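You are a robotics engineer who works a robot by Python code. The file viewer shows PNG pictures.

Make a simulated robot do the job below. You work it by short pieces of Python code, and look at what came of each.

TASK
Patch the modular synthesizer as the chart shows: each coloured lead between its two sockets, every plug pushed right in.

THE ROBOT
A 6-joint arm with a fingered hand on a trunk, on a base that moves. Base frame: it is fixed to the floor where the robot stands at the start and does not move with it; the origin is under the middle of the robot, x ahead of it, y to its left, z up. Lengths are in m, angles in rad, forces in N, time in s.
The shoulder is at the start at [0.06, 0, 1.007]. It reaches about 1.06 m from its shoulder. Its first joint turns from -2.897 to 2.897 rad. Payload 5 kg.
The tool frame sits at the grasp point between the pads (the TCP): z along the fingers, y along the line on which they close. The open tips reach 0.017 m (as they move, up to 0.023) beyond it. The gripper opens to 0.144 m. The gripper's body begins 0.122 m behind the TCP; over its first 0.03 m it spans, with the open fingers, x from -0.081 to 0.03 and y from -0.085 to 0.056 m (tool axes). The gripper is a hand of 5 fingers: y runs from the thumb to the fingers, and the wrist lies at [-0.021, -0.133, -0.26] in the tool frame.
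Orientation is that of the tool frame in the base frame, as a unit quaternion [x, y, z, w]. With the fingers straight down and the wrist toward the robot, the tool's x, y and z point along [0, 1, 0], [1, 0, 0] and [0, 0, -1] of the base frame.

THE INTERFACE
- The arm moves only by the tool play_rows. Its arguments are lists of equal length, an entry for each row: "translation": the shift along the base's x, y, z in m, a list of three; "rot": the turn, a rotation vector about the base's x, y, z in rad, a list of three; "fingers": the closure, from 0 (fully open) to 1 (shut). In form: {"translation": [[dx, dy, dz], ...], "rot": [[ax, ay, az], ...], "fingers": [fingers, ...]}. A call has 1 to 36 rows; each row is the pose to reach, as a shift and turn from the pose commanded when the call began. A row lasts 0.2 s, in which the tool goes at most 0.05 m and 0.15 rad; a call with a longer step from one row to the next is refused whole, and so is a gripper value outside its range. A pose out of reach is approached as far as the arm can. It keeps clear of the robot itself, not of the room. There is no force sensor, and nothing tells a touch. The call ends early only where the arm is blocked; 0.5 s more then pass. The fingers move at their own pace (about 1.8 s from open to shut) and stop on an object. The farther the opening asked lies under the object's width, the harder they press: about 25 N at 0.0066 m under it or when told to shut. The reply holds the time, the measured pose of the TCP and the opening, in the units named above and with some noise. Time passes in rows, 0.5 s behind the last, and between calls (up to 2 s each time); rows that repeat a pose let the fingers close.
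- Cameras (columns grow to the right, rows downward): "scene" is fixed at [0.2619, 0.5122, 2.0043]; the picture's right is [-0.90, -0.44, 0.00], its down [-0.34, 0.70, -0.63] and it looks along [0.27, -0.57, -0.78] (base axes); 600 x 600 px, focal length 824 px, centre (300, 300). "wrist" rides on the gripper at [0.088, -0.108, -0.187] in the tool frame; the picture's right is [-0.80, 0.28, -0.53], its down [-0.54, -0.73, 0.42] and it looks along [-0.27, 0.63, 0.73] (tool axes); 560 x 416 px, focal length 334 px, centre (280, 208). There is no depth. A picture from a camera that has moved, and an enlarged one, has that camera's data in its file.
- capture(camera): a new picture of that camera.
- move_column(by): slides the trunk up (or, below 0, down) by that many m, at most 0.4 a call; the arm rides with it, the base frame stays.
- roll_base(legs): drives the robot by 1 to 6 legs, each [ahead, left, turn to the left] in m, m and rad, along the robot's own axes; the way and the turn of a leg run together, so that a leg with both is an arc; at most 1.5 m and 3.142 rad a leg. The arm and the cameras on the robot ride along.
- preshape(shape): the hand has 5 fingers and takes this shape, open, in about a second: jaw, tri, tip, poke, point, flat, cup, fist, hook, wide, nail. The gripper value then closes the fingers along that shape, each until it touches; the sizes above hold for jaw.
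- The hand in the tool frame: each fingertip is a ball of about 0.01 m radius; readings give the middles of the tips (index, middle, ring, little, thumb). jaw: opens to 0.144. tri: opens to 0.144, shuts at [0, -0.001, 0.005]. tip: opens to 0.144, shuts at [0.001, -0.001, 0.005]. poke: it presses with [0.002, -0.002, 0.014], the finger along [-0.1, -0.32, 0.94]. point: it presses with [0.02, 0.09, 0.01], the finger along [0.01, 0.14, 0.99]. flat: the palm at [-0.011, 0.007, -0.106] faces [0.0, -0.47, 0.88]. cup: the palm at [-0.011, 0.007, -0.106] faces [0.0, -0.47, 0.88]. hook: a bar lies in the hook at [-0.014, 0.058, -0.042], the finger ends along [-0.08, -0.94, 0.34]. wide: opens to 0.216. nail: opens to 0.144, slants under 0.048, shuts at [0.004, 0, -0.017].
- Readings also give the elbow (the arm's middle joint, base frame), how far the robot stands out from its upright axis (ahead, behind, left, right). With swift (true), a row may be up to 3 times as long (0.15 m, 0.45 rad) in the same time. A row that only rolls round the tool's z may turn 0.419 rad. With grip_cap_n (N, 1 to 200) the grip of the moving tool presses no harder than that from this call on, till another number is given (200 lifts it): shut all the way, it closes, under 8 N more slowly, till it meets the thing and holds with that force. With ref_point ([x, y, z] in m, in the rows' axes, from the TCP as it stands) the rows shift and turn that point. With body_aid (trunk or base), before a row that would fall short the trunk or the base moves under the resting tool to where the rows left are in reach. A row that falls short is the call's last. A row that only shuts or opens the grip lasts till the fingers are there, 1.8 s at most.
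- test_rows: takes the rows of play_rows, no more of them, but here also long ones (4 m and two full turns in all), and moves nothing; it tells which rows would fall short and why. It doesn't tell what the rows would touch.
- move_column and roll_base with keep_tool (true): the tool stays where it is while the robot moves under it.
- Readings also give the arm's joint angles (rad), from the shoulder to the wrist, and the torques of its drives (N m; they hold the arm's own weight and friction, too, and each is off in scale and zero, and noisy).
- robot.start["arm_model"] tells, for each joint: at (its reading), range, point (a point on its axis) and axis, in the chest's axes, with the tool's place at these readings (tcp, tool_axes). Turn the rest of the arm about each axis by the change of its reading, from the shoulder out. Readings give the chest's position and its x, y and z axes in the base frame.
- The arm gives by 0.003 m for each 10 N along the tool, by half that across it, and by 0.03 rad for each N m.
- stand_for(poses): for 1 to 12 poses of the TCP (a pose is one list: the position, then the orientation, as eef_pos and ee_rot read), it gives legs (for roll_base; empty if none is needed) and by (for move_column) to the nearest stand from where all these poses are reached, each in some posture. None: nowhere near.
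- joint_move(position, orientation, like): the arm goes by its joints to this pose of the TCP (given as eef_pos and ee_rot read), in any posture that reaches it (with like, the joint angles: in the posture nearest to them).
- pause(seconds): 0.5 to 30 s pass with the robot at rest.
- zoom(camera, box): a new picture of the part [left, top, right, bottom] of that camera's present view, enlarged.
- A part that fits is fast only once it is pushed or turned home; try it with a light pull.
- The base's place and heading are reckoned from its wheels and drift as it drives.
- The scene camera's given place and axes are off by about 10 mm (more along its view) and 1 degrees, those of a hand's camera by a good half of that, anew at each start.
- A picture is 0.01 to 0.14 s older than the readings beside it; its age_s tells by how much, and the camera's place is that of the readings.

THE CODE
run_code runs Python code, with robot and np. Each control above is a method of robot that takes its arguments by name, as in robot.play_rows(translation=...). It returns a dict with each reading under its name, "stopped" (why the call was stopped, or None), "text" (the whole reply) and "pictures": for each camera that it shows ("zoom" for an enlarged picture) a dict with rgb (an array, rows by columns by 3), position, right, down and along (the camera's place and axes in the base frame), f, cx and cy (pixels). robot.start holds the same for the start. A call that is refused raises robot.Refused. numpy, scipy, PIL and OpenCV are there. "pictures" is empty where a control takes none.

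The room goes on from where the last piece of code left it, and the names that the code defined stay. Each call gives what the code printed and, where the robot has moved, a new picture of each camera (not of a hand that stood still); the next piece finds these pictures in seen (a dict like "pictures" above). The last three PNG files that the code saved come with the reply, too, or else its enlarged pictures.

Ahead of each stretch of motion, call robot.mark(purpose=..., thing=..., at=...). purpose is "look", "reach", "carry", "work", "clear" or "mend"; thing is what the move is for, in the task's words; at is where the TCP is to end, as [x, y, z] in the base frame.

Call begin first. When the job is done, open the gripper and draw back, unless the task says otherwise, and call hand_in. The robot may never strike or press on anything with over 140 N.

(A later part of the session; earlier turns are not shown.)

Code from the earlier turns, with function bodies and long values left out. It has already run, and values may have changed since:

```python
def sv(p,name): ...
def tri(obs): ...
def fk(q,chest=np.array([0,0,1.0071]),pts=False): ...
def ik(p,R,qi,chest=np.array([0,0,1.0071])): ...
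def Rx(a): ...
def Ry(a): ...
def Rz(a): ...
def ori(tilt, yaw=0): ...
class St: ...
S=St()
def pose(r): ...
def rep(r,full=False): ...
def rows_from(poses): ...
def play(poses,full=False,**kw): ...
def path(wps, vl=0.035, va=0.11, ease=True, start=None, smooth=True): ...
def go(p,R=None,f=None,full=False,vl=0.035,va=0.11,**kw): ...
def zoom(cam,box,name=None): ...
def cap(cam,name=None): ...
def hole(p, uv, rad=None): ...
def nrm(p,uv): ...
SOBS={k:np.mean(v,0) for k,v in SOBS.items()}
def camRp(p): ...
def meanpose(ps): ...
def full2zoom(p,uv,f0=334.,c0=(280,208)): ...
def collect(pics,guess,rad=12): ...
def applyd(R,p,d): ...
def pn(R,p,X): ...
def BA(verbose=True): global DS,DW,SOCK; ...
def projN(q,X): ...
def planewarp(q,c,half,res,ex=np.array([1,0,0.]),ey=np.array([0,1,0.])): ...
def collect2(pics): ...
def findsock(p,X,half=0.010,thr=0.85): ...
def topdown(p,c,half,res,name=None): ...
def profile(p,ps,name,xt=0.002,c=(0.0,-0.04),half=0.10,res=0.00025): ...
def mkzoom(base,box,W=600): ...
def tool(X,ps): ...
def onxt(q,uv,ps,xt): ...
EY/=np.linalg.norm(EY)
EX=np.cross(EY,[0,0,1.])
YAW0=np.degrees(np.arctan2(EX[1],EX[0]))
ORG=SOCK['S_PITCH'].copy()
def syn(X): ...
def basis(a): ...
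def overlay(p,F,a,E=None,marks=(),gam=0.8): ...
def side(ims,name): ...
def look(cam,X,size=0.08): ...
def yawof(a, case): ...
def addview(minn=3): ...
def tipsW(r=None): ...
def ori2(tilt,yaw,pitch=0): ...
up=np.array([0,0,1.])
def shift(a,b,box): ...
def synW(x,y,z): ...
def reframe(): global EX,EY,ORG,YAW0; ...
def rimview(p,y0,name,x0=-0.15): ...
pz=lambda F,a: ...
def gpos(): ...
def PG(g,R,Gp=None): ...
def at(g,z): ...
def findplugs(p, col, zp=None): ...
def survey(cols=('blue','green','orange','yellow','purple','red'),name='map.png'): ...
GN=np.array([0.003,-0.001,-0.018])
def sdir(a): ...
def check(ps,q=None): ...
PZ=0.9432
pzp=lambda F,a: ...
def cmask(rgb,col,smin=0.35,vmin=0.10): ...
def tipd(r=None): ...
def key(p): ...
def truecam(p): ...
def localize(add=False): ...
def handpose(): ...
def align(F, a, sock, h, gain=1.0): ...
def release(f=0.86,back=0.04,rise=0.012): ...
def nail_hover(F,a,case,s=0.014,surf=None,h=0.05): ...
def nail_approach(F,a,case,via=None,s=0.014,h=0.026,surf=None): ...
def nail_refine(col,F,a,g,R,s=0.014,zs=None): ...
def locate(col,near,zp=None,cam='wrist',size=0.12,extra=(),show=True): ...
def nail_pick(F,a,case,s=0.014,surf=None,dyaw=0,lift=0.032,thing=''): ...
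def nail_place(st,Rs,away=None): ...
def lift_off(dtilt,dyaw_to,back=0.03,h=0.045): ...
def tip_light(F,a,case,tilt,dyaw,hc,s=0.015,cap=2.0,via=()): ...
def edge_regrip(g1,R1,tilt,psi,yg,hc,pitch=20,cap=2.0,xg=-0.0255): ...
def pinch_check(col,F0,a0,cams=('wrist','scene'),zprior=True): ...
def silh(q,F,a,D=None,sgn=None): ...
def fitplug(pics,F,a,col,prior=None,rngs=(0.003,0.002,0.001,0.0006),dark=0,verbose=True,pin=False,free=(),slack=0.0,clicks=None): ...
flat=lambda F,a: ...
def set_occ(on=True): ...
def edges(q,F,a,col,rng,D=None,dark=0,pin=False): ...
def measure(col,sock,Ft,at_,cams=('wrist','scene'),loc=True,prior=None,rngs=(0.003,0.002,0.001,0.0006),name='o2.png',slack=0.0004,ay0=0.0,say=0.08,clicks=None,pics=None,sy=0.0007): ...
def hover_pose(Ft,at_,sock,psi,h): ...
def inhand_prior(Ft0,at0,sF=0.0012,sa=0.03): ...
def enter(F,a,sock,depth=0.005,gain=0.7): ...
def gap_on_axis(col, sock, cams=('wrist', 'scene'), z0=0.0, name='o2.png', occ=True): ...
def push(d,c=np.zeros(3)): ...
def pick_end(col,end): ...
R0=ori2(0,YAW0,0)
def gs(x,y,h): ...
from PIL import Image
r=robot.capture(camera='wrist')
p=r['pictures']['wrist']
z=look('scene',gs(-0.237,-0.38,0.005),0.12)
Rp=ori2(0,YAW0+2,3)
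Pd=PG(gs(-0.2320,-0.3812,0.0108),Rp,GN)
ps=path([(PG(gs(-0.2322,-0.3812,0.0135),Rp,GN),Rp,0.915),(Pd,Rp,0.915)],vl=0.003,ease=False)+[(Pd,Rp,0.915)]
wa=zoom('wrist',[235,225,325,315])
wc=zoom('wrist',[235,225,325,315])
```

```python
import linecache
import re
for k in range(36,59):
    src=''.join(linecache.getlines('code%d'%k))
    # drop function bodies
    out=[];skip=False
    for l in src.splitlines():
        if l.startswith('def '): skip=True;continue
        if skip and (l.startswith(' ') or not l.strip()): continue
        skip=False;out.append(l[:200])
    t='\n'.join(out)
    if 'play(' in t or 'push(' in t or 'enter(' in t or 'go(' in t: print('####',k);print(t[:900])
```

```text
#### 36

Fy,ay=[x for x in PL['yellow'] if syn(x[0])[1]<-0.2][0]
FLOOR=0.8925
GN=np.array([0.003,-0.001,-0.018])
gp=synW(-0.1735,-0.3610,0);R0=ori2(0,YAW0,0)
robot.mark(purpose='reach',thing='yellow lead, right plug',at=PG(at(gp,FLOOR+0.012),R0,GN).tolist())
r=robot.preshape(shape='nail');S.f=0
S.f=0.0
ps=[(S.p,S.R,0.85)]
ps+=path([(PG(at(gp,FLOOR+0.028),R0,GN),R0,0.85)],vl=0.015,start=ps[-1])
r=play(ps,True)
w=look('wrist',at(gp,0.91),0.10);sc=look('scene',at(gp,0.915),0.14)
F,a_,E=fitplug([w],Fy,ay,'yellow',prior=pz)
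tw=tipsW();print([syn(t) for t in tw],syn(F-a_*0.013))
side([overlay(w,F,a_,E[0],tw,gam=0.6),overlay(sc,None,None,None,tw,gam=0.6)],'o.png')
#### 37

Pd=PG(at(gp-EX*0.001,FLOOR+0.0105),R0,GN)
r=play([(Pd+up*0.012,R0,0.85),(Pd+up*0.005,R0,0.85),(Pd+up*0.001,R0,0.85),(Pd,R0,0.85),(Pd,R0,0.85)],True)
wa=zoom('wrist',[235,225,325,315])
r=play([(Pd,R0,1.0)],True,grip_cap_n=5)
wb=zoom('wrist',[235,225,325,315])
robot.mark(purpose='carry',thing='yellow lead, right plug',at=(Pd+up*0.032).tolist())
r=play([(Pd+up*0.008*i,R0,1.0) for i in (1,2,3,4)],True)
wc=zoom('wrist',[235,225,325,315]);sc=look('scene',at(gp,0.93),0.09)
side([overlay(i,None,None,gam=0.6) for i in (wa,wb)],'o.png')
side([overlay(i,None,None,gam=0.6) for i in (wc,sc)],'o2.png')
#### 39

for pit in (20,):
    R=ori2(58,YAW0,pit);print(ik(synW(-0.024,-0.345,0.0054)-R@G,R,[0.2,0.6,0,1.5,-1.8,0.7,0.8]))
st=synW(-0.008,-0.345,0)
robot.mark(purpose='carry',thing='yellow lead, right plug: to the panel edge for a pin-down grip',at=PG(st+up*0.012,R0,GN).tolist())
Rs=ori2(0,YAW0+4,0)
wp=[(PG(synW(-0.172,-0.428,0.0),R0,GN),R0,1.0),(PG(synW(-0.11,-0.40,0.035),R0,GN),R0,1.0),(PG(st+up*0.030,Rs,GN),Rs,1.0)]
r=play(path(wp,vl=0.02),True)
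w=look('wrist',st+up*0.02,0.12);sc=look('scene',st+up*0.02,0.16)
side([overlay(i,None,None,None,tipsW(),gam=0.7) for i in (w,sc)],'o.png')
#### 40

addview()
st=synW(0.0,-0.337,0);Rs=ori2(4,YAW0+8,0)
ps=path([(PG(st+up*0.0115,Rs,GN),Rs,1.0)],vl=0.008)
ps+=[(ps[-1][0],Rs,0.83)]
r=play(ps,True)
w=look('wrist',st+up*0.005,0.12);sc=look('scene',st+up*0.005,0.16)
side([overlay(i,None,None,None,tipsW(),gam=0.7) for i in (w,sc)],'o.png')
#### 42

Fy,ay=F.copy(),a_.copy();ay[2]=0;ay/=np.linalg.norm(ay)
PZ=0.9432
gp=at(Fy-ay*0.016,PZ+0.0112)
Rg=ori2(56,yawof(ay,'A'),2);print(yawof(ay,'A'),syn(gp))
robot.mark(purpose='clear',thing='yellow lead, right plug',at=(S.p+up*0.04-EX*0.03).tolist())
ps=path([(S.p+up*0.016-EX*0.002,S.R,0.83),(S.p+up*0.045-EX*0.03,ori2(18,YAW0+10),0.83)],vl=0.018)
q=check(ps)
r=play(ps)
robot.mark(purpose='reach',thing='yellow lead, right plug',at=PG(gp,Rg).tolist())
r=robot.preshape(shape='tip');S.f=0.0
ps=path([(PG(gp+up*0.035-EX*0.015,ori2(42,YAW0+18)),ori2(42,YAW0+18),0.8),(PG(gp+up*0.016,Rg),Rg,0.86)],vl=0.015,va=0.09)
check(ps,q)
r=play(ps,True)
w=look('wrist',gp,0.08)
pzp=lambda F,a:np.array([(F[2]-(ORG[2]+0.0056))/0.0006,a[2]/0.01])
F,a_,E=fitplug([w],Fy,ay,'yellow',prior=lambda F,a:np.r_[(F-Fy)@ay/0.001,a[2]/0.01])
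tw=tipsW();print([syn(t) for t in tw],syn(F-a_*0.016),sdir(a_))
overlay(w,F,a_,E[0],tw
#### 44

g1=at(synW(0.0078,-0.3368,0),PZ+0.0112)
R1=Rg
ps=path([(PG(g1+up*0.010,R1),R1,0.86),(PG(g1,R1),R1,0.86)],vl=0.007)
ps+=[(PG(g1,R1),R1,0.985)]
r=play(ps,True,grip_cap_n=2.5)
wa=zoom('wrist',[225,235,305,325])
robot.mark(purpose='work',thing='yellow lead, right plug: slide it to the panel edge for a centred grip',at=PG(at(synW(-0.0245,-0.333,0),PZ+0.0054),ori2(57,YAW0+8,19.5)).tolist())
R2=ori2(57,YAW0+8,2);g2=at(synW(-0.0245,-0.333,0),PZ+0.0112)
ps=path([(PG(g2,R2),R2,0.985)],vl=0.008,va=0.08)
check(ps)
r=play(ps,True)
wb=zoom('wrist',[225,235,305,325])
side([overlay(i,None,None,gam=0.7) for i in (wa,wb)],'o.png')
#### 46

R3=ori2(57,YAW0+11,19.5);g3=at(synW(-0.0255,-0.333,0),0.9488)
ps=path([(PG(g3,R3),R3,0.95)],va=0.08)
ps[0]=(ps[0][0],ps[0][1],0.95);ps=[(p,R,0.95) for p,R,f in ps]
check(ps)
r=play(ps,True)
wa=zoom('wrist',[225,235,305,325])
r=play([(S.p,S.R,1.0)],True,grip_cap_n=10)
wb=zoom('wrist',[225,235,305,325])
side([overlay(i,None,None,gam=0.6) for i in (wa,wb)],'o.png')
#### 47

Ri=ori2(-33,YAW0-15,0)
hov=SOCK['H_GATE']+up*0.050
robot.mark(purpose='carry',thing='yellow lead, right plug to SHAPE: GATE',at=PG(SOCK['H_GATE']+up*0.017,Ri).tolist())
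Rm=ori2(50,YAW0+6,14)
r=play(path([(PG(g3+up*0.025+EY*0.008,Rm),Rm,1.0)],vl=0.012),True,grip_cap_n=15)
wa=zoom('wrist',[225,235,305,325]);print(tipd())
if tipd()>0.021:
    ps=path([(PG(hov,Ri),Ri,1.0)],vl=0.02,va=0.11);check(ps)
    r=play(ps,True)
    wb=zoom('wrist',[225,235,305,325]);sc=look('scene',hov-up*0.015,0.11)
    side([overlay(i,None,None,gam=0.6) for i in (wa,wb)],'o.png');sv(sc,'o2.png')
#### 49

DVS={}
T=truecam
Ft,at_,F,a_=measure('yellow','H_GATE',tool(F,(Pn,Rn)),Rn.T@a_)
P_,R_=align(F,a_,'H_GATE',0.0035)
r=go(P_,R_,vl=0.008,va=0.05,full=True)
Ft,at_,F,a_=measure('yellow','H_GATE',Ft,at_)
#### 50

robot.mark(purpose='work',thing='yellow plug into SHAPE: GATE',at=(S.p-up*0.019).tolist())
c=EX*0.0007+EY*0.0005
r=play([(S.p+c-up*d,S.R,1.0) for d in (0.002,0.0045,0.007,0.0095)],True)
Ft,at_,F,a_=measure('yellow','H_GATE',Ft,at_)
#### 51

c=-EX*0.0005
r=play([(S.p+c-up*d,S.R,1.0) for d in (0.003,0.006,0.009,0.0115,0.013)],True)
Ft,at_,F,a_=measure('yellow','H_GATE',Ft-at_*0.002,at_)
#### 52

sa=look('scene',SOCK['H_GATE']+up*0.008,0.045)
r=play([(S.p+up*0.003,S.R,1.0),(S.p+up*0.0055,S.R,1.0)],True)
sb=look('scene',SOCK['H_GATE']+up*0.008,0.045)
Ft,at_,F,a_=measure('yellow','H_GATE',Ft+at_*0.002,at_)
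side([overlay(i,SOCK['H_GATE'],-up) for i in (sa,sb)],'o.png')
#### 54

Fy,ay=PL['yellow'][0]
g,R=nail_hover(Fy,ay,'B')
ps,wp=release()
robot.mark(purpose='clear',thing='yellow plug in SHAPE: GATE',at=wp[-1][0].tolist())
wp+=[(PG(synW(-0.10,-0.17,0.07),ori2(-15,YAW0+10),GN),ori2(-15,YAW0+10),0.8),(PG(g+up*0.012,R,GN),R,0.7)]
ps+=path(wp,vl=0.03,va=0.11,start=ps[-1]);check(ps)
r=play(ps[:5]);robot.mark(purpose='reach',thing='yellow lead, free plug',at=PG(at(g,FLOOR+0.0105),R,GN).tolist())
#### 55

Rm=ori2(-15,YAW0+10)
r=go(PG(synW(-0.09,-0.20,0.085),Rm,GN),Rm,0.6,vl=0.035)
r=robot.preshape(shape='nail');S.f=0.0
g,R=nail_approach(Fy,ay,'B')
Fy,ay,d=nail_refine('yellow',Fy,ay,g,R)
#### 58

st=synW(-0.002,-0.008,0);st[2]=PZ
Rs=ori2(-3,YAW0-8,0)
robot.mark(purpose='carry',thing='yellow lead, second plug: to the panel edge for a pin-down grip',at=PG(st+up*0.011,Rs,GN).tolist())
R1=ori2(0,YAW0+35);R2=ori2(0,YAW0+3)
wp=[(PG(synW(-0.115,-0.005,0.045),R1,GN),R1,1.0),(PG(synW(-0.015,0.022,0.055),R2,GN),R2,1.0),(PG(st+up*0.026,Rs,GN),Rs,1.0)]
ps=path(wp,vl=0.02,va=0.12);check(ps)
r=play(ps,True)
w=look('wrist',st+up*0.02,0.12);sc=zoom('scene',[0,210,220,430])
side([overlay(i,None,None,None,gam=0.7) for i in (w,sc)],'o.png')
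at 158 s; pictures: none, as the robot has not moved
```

```python
st=at(synW(0.0,-0.342,0),PZ);Rs=ori2(4,YAW0+10,0)
robot.mark(purpose='carry',thing='red lead, right plug: to the panel for a pin-down grip',at=PG(st+up*0.0118,Rs,GN).tolist())
wp=[(PG(synW(-0.222,-0.452,0.005),R0,GN),R0,1.0),(PG(synW(-0.125,-0.42,0.045),R0,GN),R0,1.0),(PG(st+up*0.030,Rs,GN),Rs,1.0)]
ps=path(wp,vl=0.02);check(ps)
r=play(ps,True);print(tipd())
w=look('wrist',st+up*0.02,0.12);sc=zoom('scene',[50,200,390,540])
side([overlay(i,None,None,None,gam=0.7) for i in (w,sc)],'o.png')
```

```text
rows 19 ikerr 0.0 max step [0.03 0.05 0.   0.08 0.05 0.05 0.06] min|q6| 0.64 end [ 0.45  0.9   0.    0.72 -0.01  1.09 -0.9 ]
t 162.1 p [ 0.8373 -0.3033  0.9545] err [ 2.4 -0.6 -1. ] rerr [ 0.11 -0.1   0.07] open 0.0031 stopped None
 q [0.45, 0.894, 0.0, 0.726, -0.002, 1.086, -0.899] tq [1.12, -36.14, 1.43, -18.75, 0.64, -1.55, 0.19] chest [0.0007, -0.0001, 1.0068] 
 tips [[0.0053, 0.0083, -0.0162], [-0.012, -0.0037, -0.0805], [-0.0346, -0.0067, -0.0904], [-0.0516, -0.0088, -0.0979], [0.0035, -0.0158, -0.0181]]
0.02424169961038211
at 162 s; pictures: scene, wrist, o.png
```

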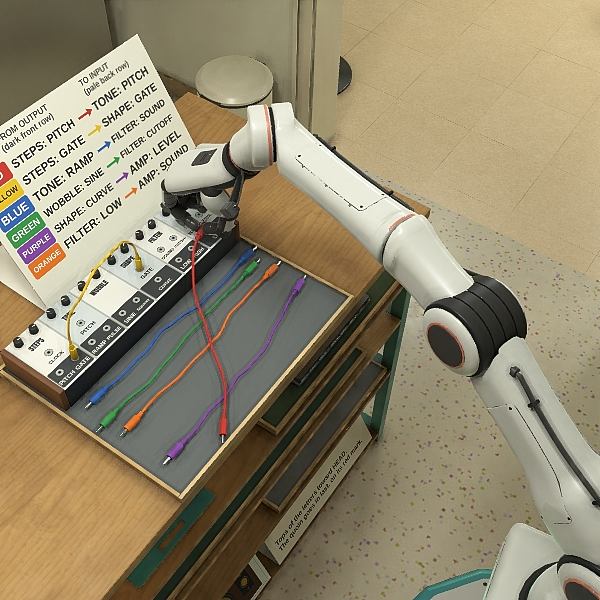

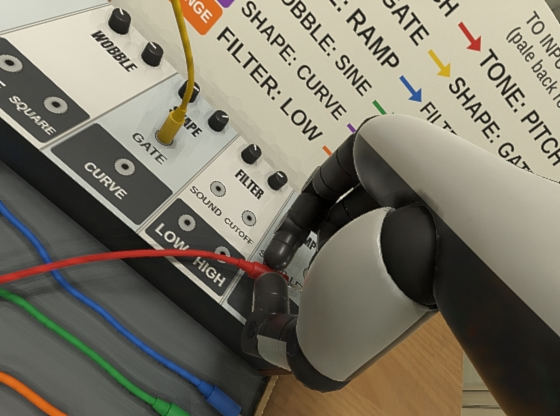

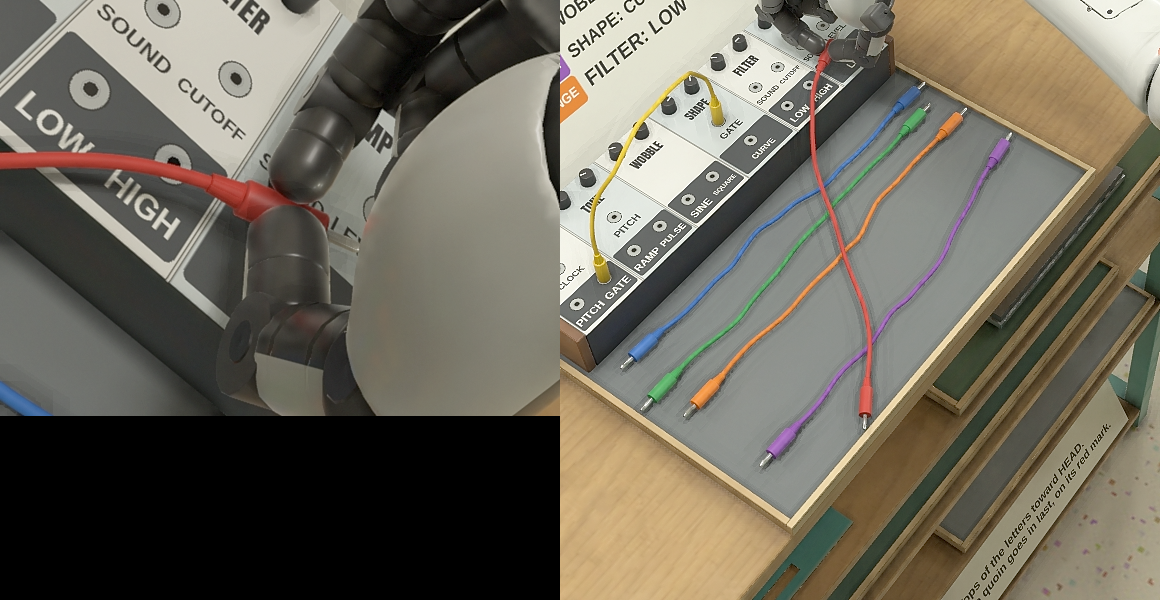

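```python
st=at(synW(0.001,-0.327,0),PZ);Rs=ori2(4,YAW0+16,0)
robot.mark(purpose='carry',thing='red lead, right plug: lay it on the panel',at=PG(st+up*0.0118,Rs,GN).tolist())
ps=path([(PG(st+up*0.020+EY*-0.002,Rs,GN),Rs,1.0),(PG(st+up*0.0122,Rs,GN),Rs,1.0)],vl=0.008)
ps+=[(ps[-1][0],Rs,0.83)]
play(ps,True)
w=look('wrist',st+up*0.005,0.12);sc=look('scene',st+up*0.005,0.2)
side([overlay(i,None,None,None,gam=0.7) for i in (w,sc)],'o2.png')
```

```text
t 165.1 p [ 0.8416 -0.2883  0.9376] err [ 3.1 -0.4 -0.1] rerr [0.18 0.04 0.15] open 0.0304 stopped None
 q [0.447, 0.918, 0.0, 0.726, 0.061, 1.1, -1.031] tq [1.48, -34.14, 1.62, -17.46, 0.51, -0.93, 0.26] chest [0.0007, -0.0, 1.0068] 
 tips [[0.0028, 0.0259, -0.0158], [-0.012, -0.0054, -0.0669], [-0.0341, -0.0105, -0.0786], [-0.0513, -0.0122, -0.0878], [0.0032, -0.0249, -0.018]]
at 165 s; pictures: scene, wrist, o2.png
```

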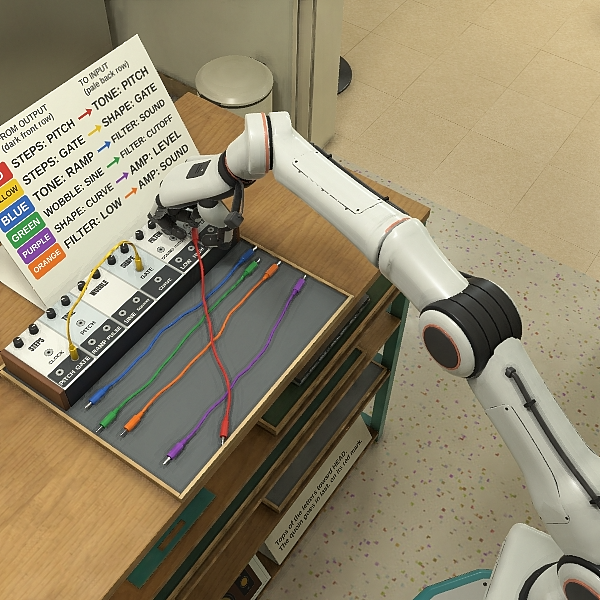

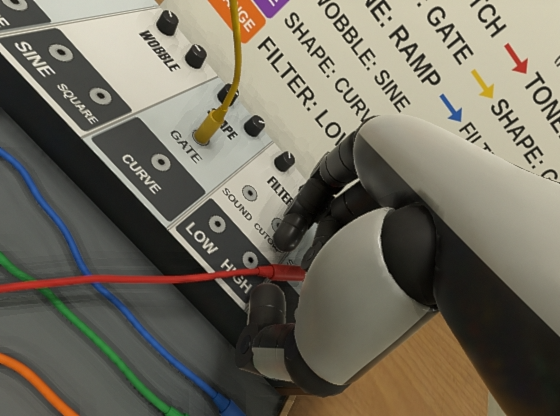

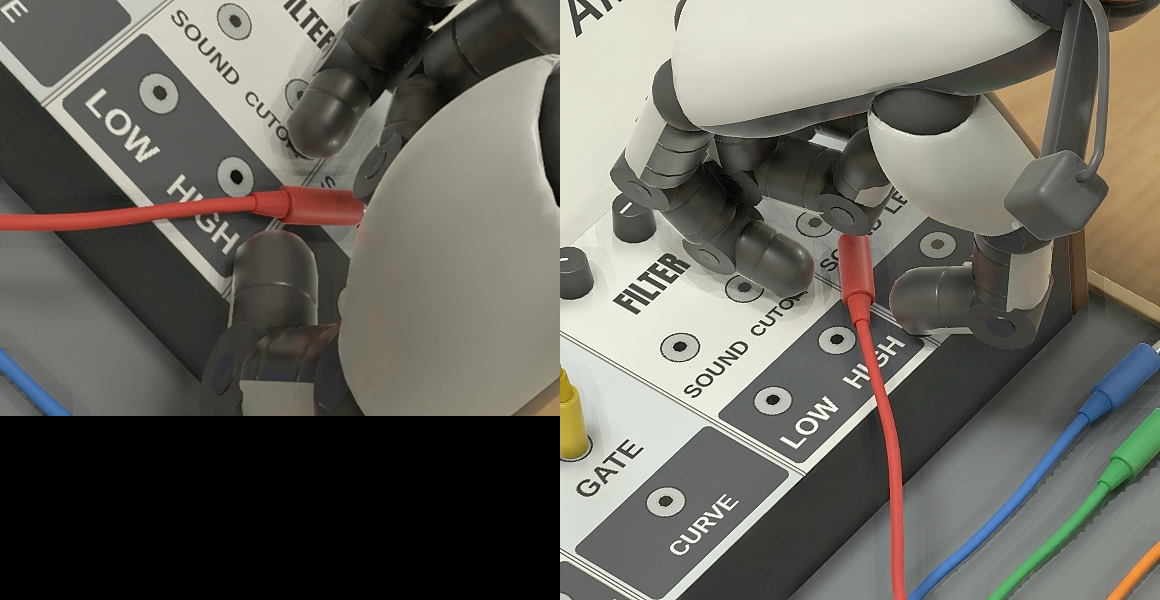

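```python
Fr,ar=locate('red',st,zp=ORG[2]+0.0058,size=0.08)
print('hand yaw for A',yawof(ar,'A'),'rel',yawof(ar,'A')-YAW0)
```

```text
red centre [  12.3 -336.9    5.8] dir [-45.7   0.3] n 52
hand yaw for A 35.894494601844414 rel 44.25378696960702
at 165 s; pictures: o.png
```

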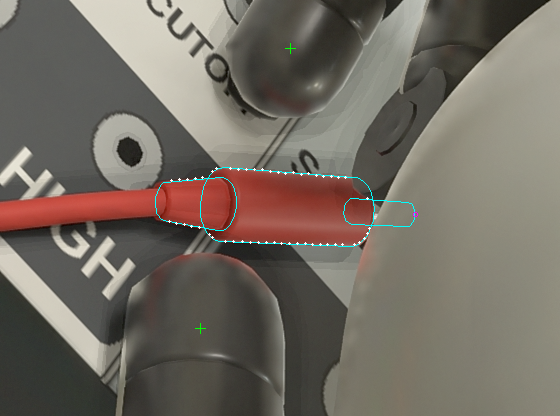

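```python
lift_off(18,YAW0+20)
r=robot.preshape(shape='tip');S.f=0.0;S.last=r
Fr,ar=locate('red',Fr-ar*0.013,zp=ORG[2]+0.0058,size=0.1)
Rv=ori2(42,YAW0+26)
gq=at(Fr-ar*0.016,PZ+0.0112)
g,R=tip_light(Fr,ar,'A',56,-12,0.0112,s=0.016,via=[(PG(gq+up*0.045-EX*0.018,Rv),Rv,0.8)])
Fr,ar=locate('red',g,zp=ORG[2]+0.0058,size=0.07)
print([(syn(t)*1000).round(1) for t in tipsW()],(syn(Fr-ar*0.016)*1000).round(1),(syn(g)*1000).round(1))
```

```text
rows 6 ikerr 0.0 max step [0.02 0.09 0.   0.13 0.02 0.1  0.  ] min|q6| 0.84 end [ 0.39  0.65  0.    1.08 -0.01  0.84 -1.03]
t 166.7 p [ 0.8092 -0.284   0.9823] err [ 0.4 -0.5 -0.4] rerr [-0.15 -0.12  0.13] open 0.0252 stopped None
red centre [  11.7 -336.8    5.5] dir [-45.6   0.4] n 53
rows 11 ikerr 0.0 max step [0.02 0.03 0.   0.06 0.81 0.12 0.78] min|q6| 0.14 end [ 0.27  0.54  0.    1.52 -2.03  0.15  0.86]
t 173.8 p [ 0.8431 -0.2887  0.9713] err [-0.2  0.1 -0.3] rerr [-0.01 -0.16  0.28] open 0.0201 stopped None
 q [0.272, 0.534, 0.0, 1.534, -2.079, 0.145, 0.908] tq [1.03, -30.07, 1.52, -18.97, -0.17, 1.55, 0.34] chest [0.0005, 0.0004, 1.0068] 
 tips [[0.0016, 0.0205, 0.0063], [-0.012, -0.0054, -0.0669], [-0.0357, -0.0096, -0.0793], [-0.0523, -0.0111, -0.0881], [0.0002, -0.0215, 0.0038]]
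red centre [  15.8 -341.2    5.3] dir [-43.3   0.4] n 42
[array([  27.6, -323.4,   25.1]), array([  -8.5, -345.1,   26.1])] [  13.7 -339.1    5.3] [   9.6 -334.6   12.3]
at 174 s; pictures: scene, wrist, o.png
```

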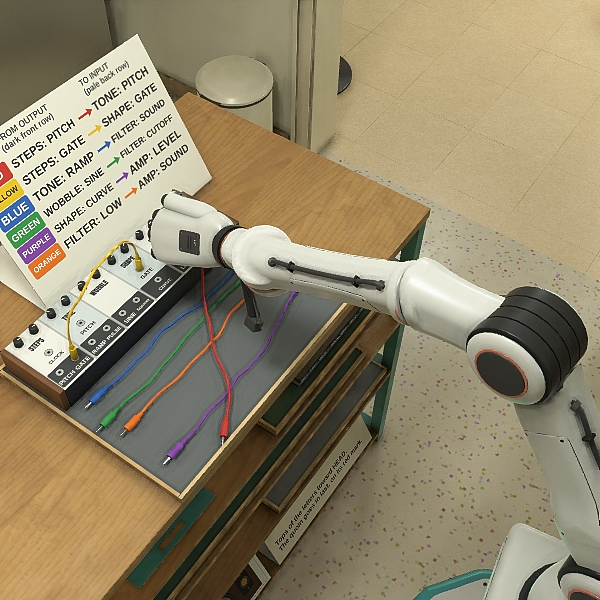

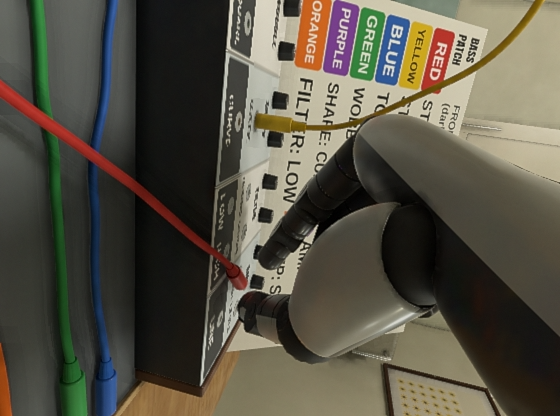

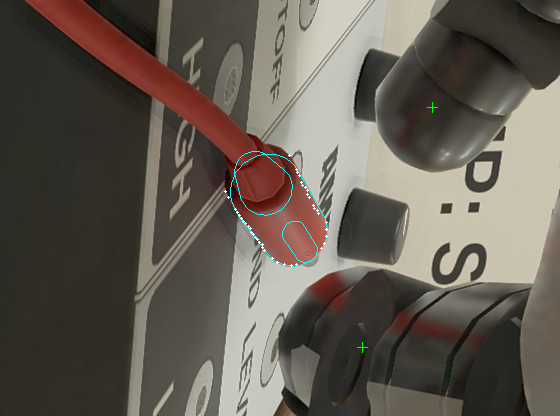

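```python
g3,R3=edge_regrip(g,R,57,10,-0.333,0.0112,19.5,xg=-0.0255,cap=2.5)
print(tipd())
```

```text
t 176.4 p [ 0.8455 -0.2892  0.9583] err [ 2.2 -0.4  0.7] rerr [ 0.18 -0.16  0.21] open 0.007 stopped None
rows 13 ikerr 0.0 max step [0.03 0.01 0.   0.05 0.15 0.1  0.18] min|q6| 0.16 end [ 0.14  0.58  0.    1.67 -2.35  0.81  1.25]
t 178.3 p [ 0.8113 -0.2832  0.9581] err [ 0.1 -1.1  0.6] rerr [-0.2   0.19 -0.03] open 0.0053 stopped None
 q [0.131, 0.597, 0.0, 1.482, -1.752, 0.695, 0.539] tq [0.92, -26.73, 1.39, -15.26, -0.73, 0.79, 0.51] chest [0.0019, -0.0003, 1.0065] 
 tips [[0.0005, 0.013, 0.0062], [-0.0114, -0.0052, -0.0737], [-0.0349, -0.0088, -0.0846], [-0.0506, -0.0101, -0.0938], [0.0006, -0.0117, 0.0034]]
t 179.9 p [ 0.8115 -0.2821  0.9535] err [ 2.2 -0.2  1.6] rerr [ 0.16  0.18 -0.18] open 0.0088 stopped None
 q [0.141, 0.569, 0.0, 1.667, -2.334, 0.803, 1.237] tq [1.07, -26.33, 1.31, -15.56, -0.64, 1.99, 0.38] chest [0.0018, -0.0003, 1.0065] 
 tips [[0.001, 0.0151, 0.0062], [-0.0121, -0.0048, -0.0671], [-0.0352, -0.01, -0.0788], [-0.0513, -0.01, -0.0877], [0.0, -0.0153, 0.0037]]
0.030519010468886436
at 180 s; pictures: scene, wrist, o.png
```

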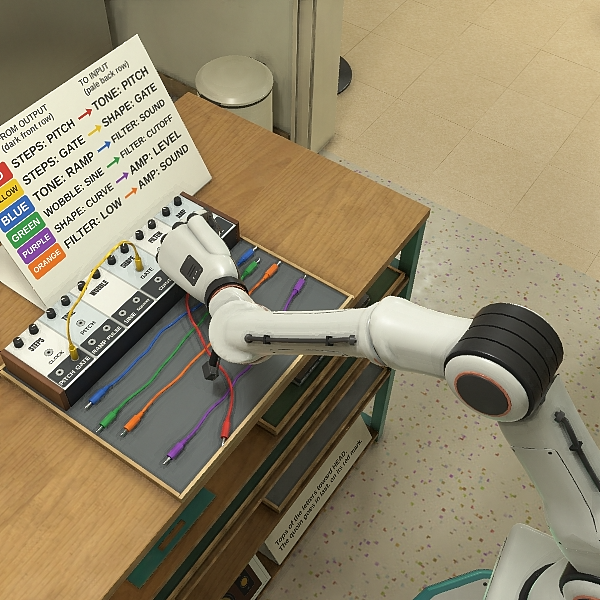

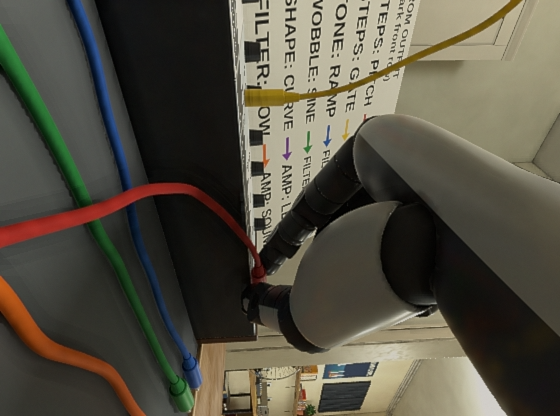

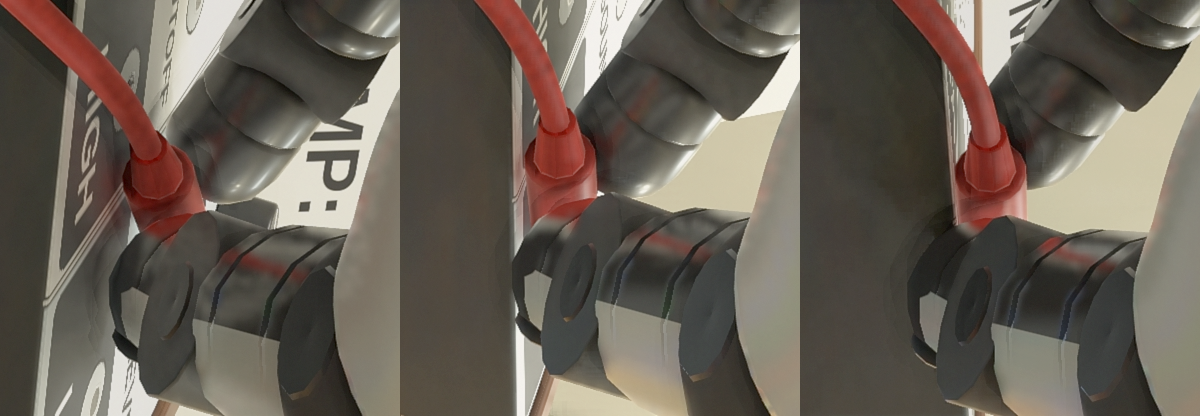

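```python
r=play([(S.p,S.R,1.0)],True,grip_cap_n=10)
Ri=ori2(-33,YAW0-15,0)
robot.mark(purpose='carry',thing='red lead, right plug to TONE: PITCH',at=PG(SOCK['T_PITCH']+up*0.017,Ri).tolist())
Rm=ori2(50,YAW0+6,14)
r=play(path([(PG(g3+up*0.025+EY*0.008-EX*0.004,Rm),Rm,1.0)],vl=0.012),True,grip_cap_n=15)
wa=zoom('wrist',[225,235,305,325]);print(tipd())
if tipd()>0.021:
    Rq=ori2(5,YAW0-5,4)
    ps=path([(PG(synW(-0.075,-0.22,0.045),Rq),Rq,1.0),(PG(synW(-0.055,-0.095,0.048),Ri),Ri,1.0)],vl=0.022,va=0.11);check(ps)
    r=play(ps,True)
    wb=zoom('wrist',[225,235,305,325]);sc=zoom('scene',[0,190,300,490])
    side([overlay(i,None,None,gam=0.6) for i in (wa,wb)],'o.png');sv(sc,'o2.png')
```

```text
t 181.1 p [ 0.8116 -0.2823  0.9536] err [ 2.3 -0.4  1.7] rerr [ 0.11  0.2  -0.12] open 0.0057 stopped None
 q [0.141, 0.571, 0.0, 1.667, -2.335, 0.803, 1.237] tq [1.06, -26.11, 1.62, -14.38, -0.64, 1.87, 0.45] chest [0.0018, -0.0003, 1.0065] 
 tips [[0.0017, 0.0137, 0.0063], [-0.0124, -0.0051, -0.0752], [-0.0355, -0.0107, -0.0847], [-0.051, -0.01, -0.0946], [-0.0004, -0.0122, 0.003]]
t 182.6 p [ 0.8085 -0.2728  0.9773] err [ 1.5  1.  -0.1] rerr [0.01 0.17 0.01] open 0.0041 stopped None
 q [0.14, 0.52, 0.0, 1.569, -1.88, 0.665, 0.888] tq [1.28, -28.56, 1.53, -18.3, -1.27, 0.89, 0.39] chest [0.0019, -0.0004, 1.0065] 
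 tips [[0.001, 0.0124, 0.0064], [-0.0117, -0.0032, -0.0827], [-0.0351, -0.006, -0.093], [-0.0518, -0.0081, -0.1005], [0.0006, -0.0133, 0.0033]]
0.025889380062102684
rows 16 ikerr 0.0 max step [0.01 0.03 0.   0.03 0.24 0.05 0.16] min|q6| 0.55 end [ 0.25  0.45  0.    1.48  0.54  0.63 -0.29]
t 186.3 p [ 0.8158 -0.0507  0.9939] err [ 1.1 -1.5 -0.2] rerr [-0.12  0.05  0.31] open 0.0061 stopped None
 q [0.248, 0.45, 0.0, 1.478, 0.541, 0.632, -0.293] tq [1.3, -27.62, 1.29, -19.06, 0.73, -1.18, 0.03] chest [0.0018, -0.0004, 1.0065] 
 tips [[0.001, 0.0124, 0.0064], [-0.0117, -0.0032, -0.0827], [-0.0351, -0.006, -0.093], [-0.0518, -0.0081, -0.1005], [-0.0008, -0.0115, 0.0031]]
at 186 s; pictures: scene, wrist, o.png, o2.png
```

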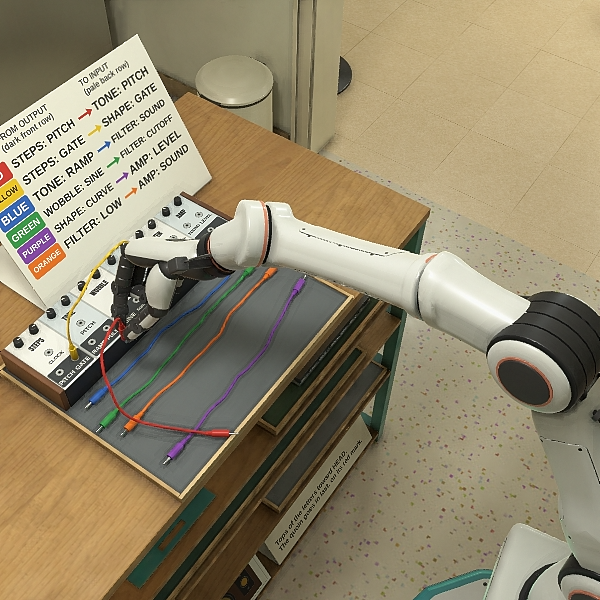

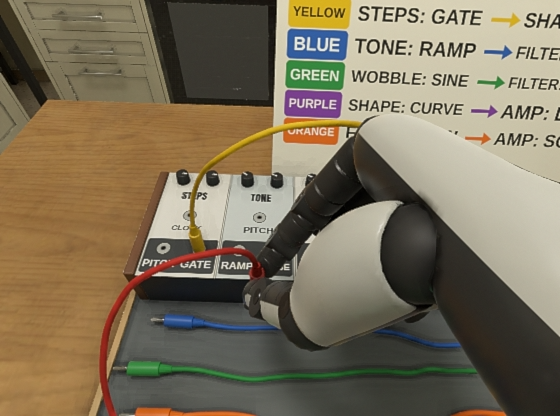

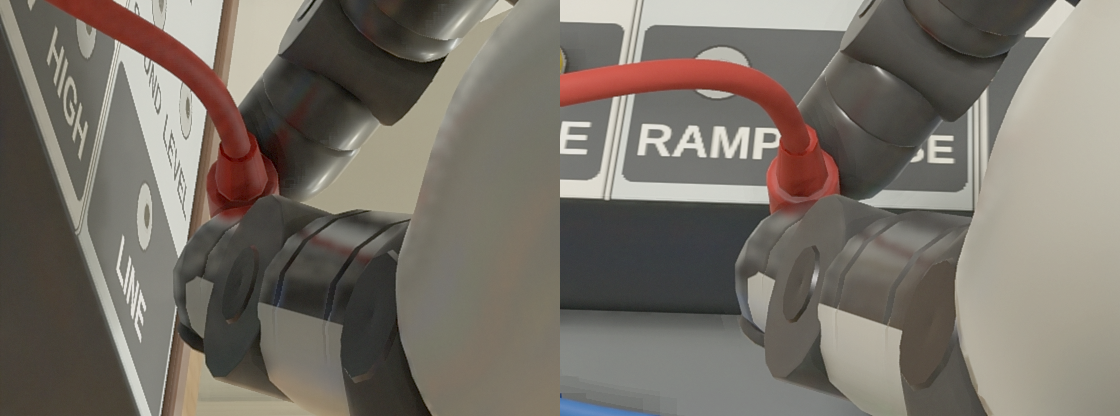

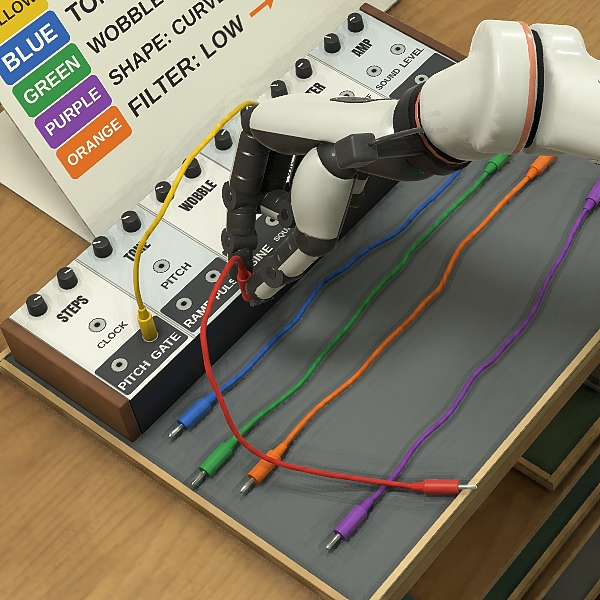

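```python
at0=np.array([-0.54,0.03,0.84]);at0/=np.linalg.norm(at0);Ft0=np.array([-0.009,0,0.0265])
Ft,at_,F,a_=measure('red',None,Ft0,at0,prior=inhand_prior(Ft0,at0,sF=0.004),slack=0.0005)
print(tipd())
```

```text
Traceback (most recent call last):
  File "code89", line 2, in <module>
    Ft,at_,F,a_=measure('red',None,Ft0,at0,prior=inhand_prior(Ft0,at0,sF=0.004),slack=0.0005)
                ~~~~~~~^^^^^^^^^^^^^^^^^^^^^^^^^^^^^^^^^^^^^^^^^^^^^^^^^^^^^^^^^^^^^^^^^^^^^^
  File "code66", line 23, in measure
    if loc: localize()
            ~~~~~~~~^^
  File "code49", line 13, in localize
    n0=len(VIEWS);pics=addview(2)
                       ~~~~~~~^^^
  File "code18", line 14, in addview
    if (SOCK[k]-base['position'])@base['along']<0.03: continue
        ~~~~^^^
KeyError: 'play'
at 186 s; pictures: none, as the robot has not moved
```

```python
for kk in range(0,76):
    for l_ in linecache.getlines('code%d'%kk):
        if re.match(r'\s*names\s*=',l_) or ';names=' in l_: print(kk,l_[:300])
import types,dis
used=set()
def gl(co):
    s={i.argval for i in dis.get_instructions(co) if i.opname=='LOAD_GLOBAL'}
    for c_ in co.co_consts:
        if isinstance(c_,types.CodeType): s|=gl(c_)
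    return s
for nm,fn in list(globals().items()):
    if isinstance(fn,types.FunctionType) and fn.__code__.co_filename.startswith('code'):
        u_={x for x in gl(fn.__code__) if x in globals() and not callable(globals()[x]) and not isinstance(globals()[x],types.ModuleType)}
        if u_: print(nm,sorted(u_))
```

```text
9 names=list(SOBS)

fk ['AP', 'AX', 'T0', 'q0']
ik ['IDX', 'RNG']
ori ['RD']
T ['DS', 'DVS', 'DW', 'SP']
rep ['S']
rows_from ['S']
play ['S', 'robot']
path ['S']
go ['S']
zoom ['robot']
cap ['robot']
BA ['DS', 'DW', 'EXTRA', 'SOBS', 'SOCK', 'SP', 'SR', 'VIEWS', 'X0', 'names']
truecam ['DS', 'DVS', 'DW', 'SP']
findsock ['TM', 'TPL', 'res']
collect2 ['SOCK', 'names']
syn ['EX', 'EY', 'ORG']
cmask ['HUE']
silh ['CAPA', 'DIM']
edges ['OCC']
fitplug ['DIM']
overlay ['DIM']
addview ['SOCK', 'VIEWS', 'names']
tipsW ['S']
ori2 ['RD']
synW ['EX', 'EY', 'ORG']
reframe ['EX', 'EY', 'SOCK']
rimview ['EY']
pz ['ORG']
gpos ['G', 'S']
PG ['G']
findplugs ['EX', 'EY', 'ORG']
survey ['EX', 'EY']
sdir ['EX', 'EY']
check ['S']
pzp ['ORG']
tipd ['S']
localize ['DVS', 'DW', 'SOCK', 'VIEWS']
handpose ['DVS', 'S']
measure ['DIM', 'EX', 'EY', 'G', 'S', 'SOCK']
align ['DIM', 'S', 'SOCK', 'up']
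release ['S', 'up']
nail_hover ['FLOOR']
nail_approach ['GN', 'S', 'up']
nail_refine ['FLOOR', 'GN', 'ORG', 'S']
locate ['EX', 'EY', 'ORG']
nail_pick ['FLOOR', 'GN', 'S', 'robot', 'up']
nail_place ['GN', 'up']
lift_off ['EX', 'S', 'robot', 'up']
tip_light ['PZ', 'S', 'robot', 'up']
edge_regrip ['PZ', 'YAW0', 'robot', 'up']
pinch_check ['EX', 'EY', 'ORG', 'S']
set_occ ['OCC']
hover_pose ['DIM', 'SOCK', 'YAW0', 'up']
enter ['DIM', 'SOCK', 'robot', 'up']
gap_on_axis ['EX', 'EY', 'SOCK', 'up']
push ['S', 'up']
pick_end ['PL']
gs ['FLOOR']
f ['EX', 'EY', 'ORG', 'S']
at 186 s; pictures: none, as the robot has not moved
```

```python
names=list(SOBS)
Ft,at_,F,a_=measure('red',None,Ft0,at0,prior=inhand_prior(Ft0,at0,sF=0.004),slack=0.0005)
print(tipd())
```

```text
sockets seen ['S_PITCH', 'T_PITCH']
dv mrad/mm [-0.5  1.3 -0.2  0.7  0.3 -0.1] rms 0.11
red F [ 0.8177 -0.0439  0.97  ] a [-0.0019 -0.0346 -0.9994] n [18, 31] mad 0.13 sd mm [0.49 0.17 0.75] deg [0.6 0.2] {} [[-0.4 -0.2 -0.1]]
tool F [-0.0061 -0.0009  0.0244] a [-0.5688  0.012   0.8224] in-hand angle 55.3 pinch from front 19.6 offset [ 4.7 -0.4  3.2]
0.024193800858897718
at 186 s; pictures: o2.png
```

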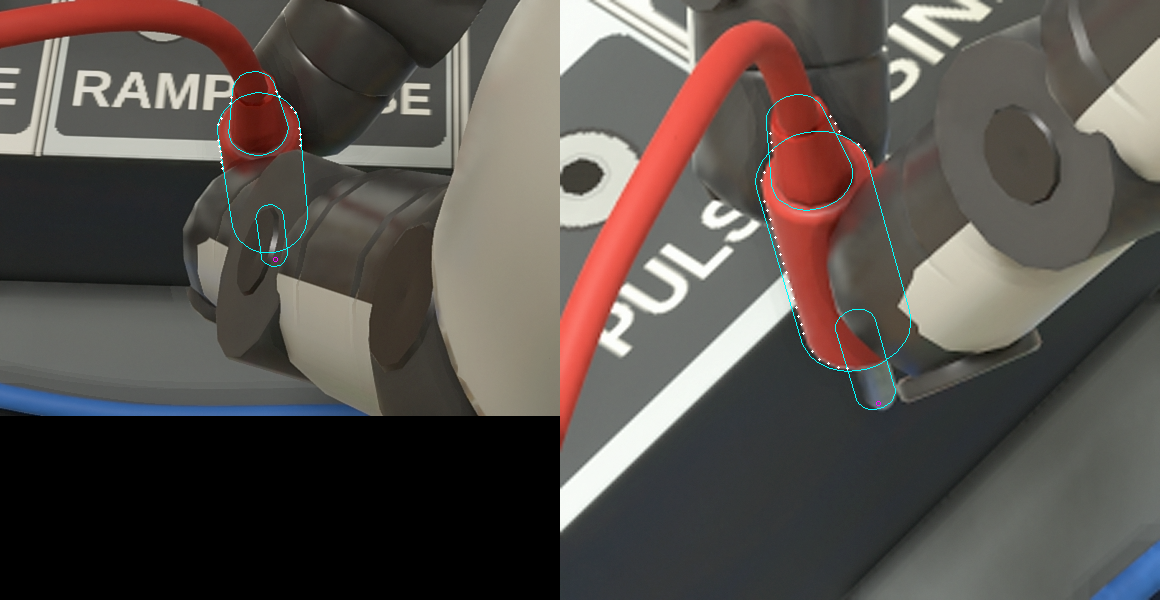

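```python
Ph,Rh=hover_pose(Ft,at_,'T_PITCH',-15,0.007)
ps=path([(S.p*0.35+Ph*0.65+up*0.006,Rh,1.0),(Ph,Rh,1.0)],vl=0.018);check(ps)
play(ps,True)
Ft1,at1,F,a_=measure('red','T_PITCH',Ft,at_,prior=inhand_prior(Ft,at_,sF=0.002),slack=0.0003)
```

```text
rows 8 ikerr 0.0 max step [0.   0.05 0.   0.08 0.03 0.03 0.02] min|q6| 0.63 end [ 0.24  0.76  0.    1.02  0.39  0.78 -0.16]
t 188.4 p [ 0.9073 -0.0619  0.9853] err [-0.7 -1.8 -1.3] rerr [-0.22 -0.02  0.06] open 0.0065 stopped None
 q [0.239, 0.752, 0.0, 1.028, 0.394, 0.773, -0.166] tq [0.99, -34.5, 1.59, -19.06, 0.77, -1.59, 0.14] chest [0.0022, -0.0004, 1.0065] 
 tips [[0.0024, 0.012, 0.0049], [-0.0117, -0.0032, -0.0827], [-0.0351, -0.006, -0.093], [-0.0518, -0.0081, -0.1005], [-0.0008, -0.0115, 0.0031]]
sockets seen ['S_PITCH', 'RAMP', 'PULSE', 'SINE', 'SQUARE', 'CURVE']
dv mrad/mm [-1.2 -0.8 -0.6 -1.2  0.6 -0.6] rms 0.48
red F [ 0.9091 -0.0541  0.9634] a [ 0.0012 -0.0051 -1.    ] n [18, 27] mad 0.18 sd mm [0.43 0.21 0.57] deg [0.7 0.2] {} [[-0.1  0.  -0.1]]
tool F [-0.0067  0.0003  0.022 ] a [-0.5693  0.0145  0.822 ] in-hand angle 55.3 pinch from front 18.0 offset [3.2 0.7 2.2]
tip-socket mm (syn) [-0.93 -2.78  7.27] tilt deg [ 0.1 -0.3]
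at 188 s; pictures: scene, wrist, o2.png
```

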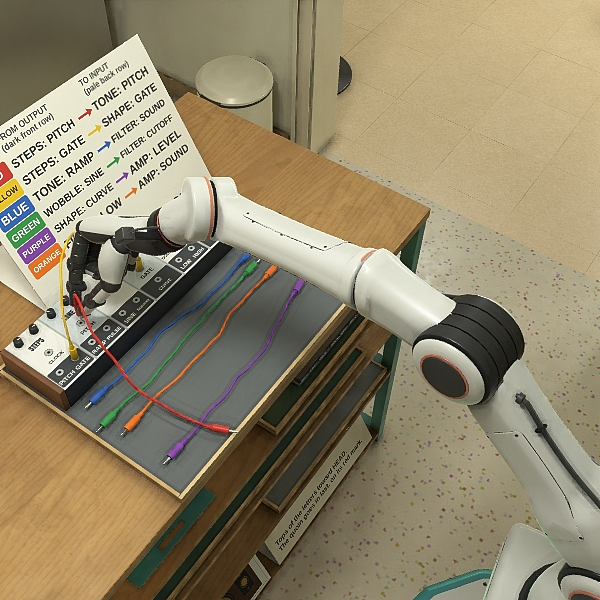

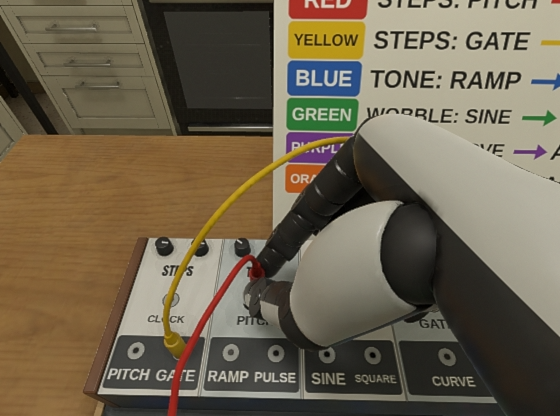

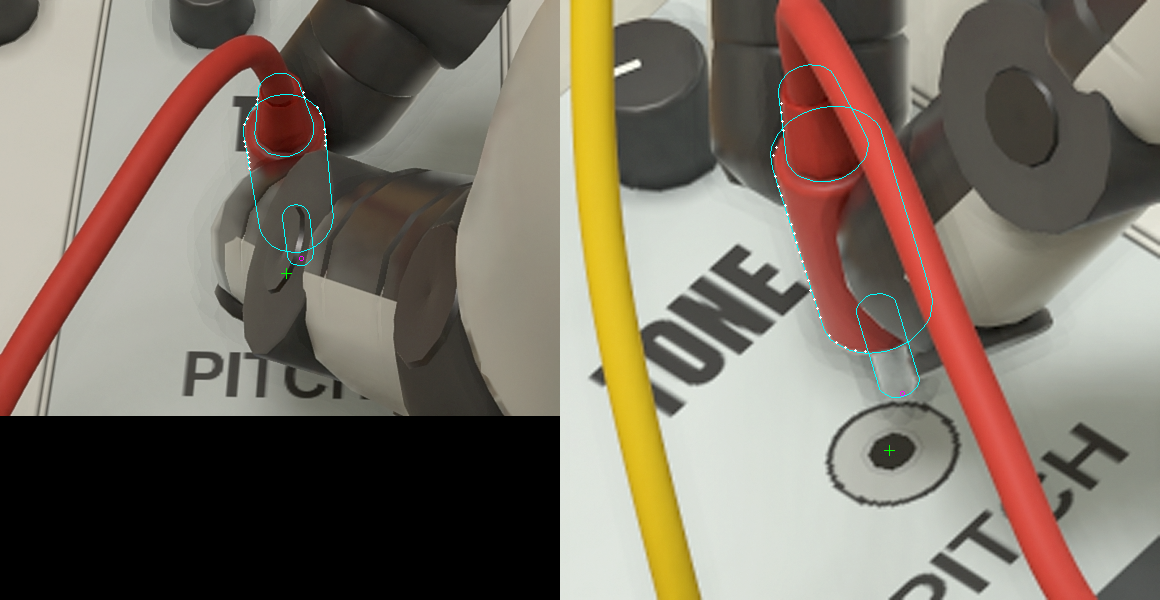

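```python
Ft,at_=Ft1,at1
P_,R_=align(F,a_,'T_PITCH',0.0028,0.7)
robot.mark(purpose='work',thing='red plug into TONE: PITCH',at=(P_-up*0.017).tolist())
play([(P_+up*0.0025,R_,1.0),(P_+up*0.001,R_,1.0),(P_,R_,1.0)],True)
Ft,at_,F,a_=measure('red','T_PITCH',Ft,at_,prior=inhand_prior(Ft,at_,sF=0.002),slack=0.0003)
```

```text
t 189.2 p [ 0.9105 -0.0587  0.9807] err [ 1.1 -1.1 -1.4] rerr [-0.1   0.23  0.25] open 0.0065 stopped None
 q [0.236, 0.763, 0.0, 1.021, 0.396, 0.775, -0.159] tq [1.07, -34.51, 1.52, -19.05, 0.8, -1.6, 0.05] chest [0.0022, -0.0004, 1.0065] 
 tips [[0.0024, 0.012, 0.0049], [-0.0117, -0.0032, -0.0827], [-0.0351, -0.006, -0.093], [-0.0518, -0.0081, -0.1005], [-0.0008, -0.0115, 0.0031]]
sockets seen ['S_PITCH', 'RAMP', 'PULSE', 'SINE', 'SQUARE', 'CURVE']
dv mrad/mm [-0.1 -2.  -0.9 -0.8  0.4  1. ] rms 0.23
red F [ 0.9119 -0.0508  0.9587] a [ 0.0039 -0.0071 -1.    ] n [19, 27] mad 0.21 sd mm [0.4  0.18 0.54] deg [0.6 0.2] {} [[-0.2 -0.3  0. ]]
tool F [-0.0066 -0.0014  0.021 ] a [-0.5732  0.0239  0.819 ] in-hand angle 55.0 pinch from front 17.1 offset [ 2.8 -1.1  2. ]
tip-socket mm (syn) [1.34 0.84 2.63] tilt deg [ 0.3 -0.4]
at 189 s; pictures: scene, wrist, o2.png
```

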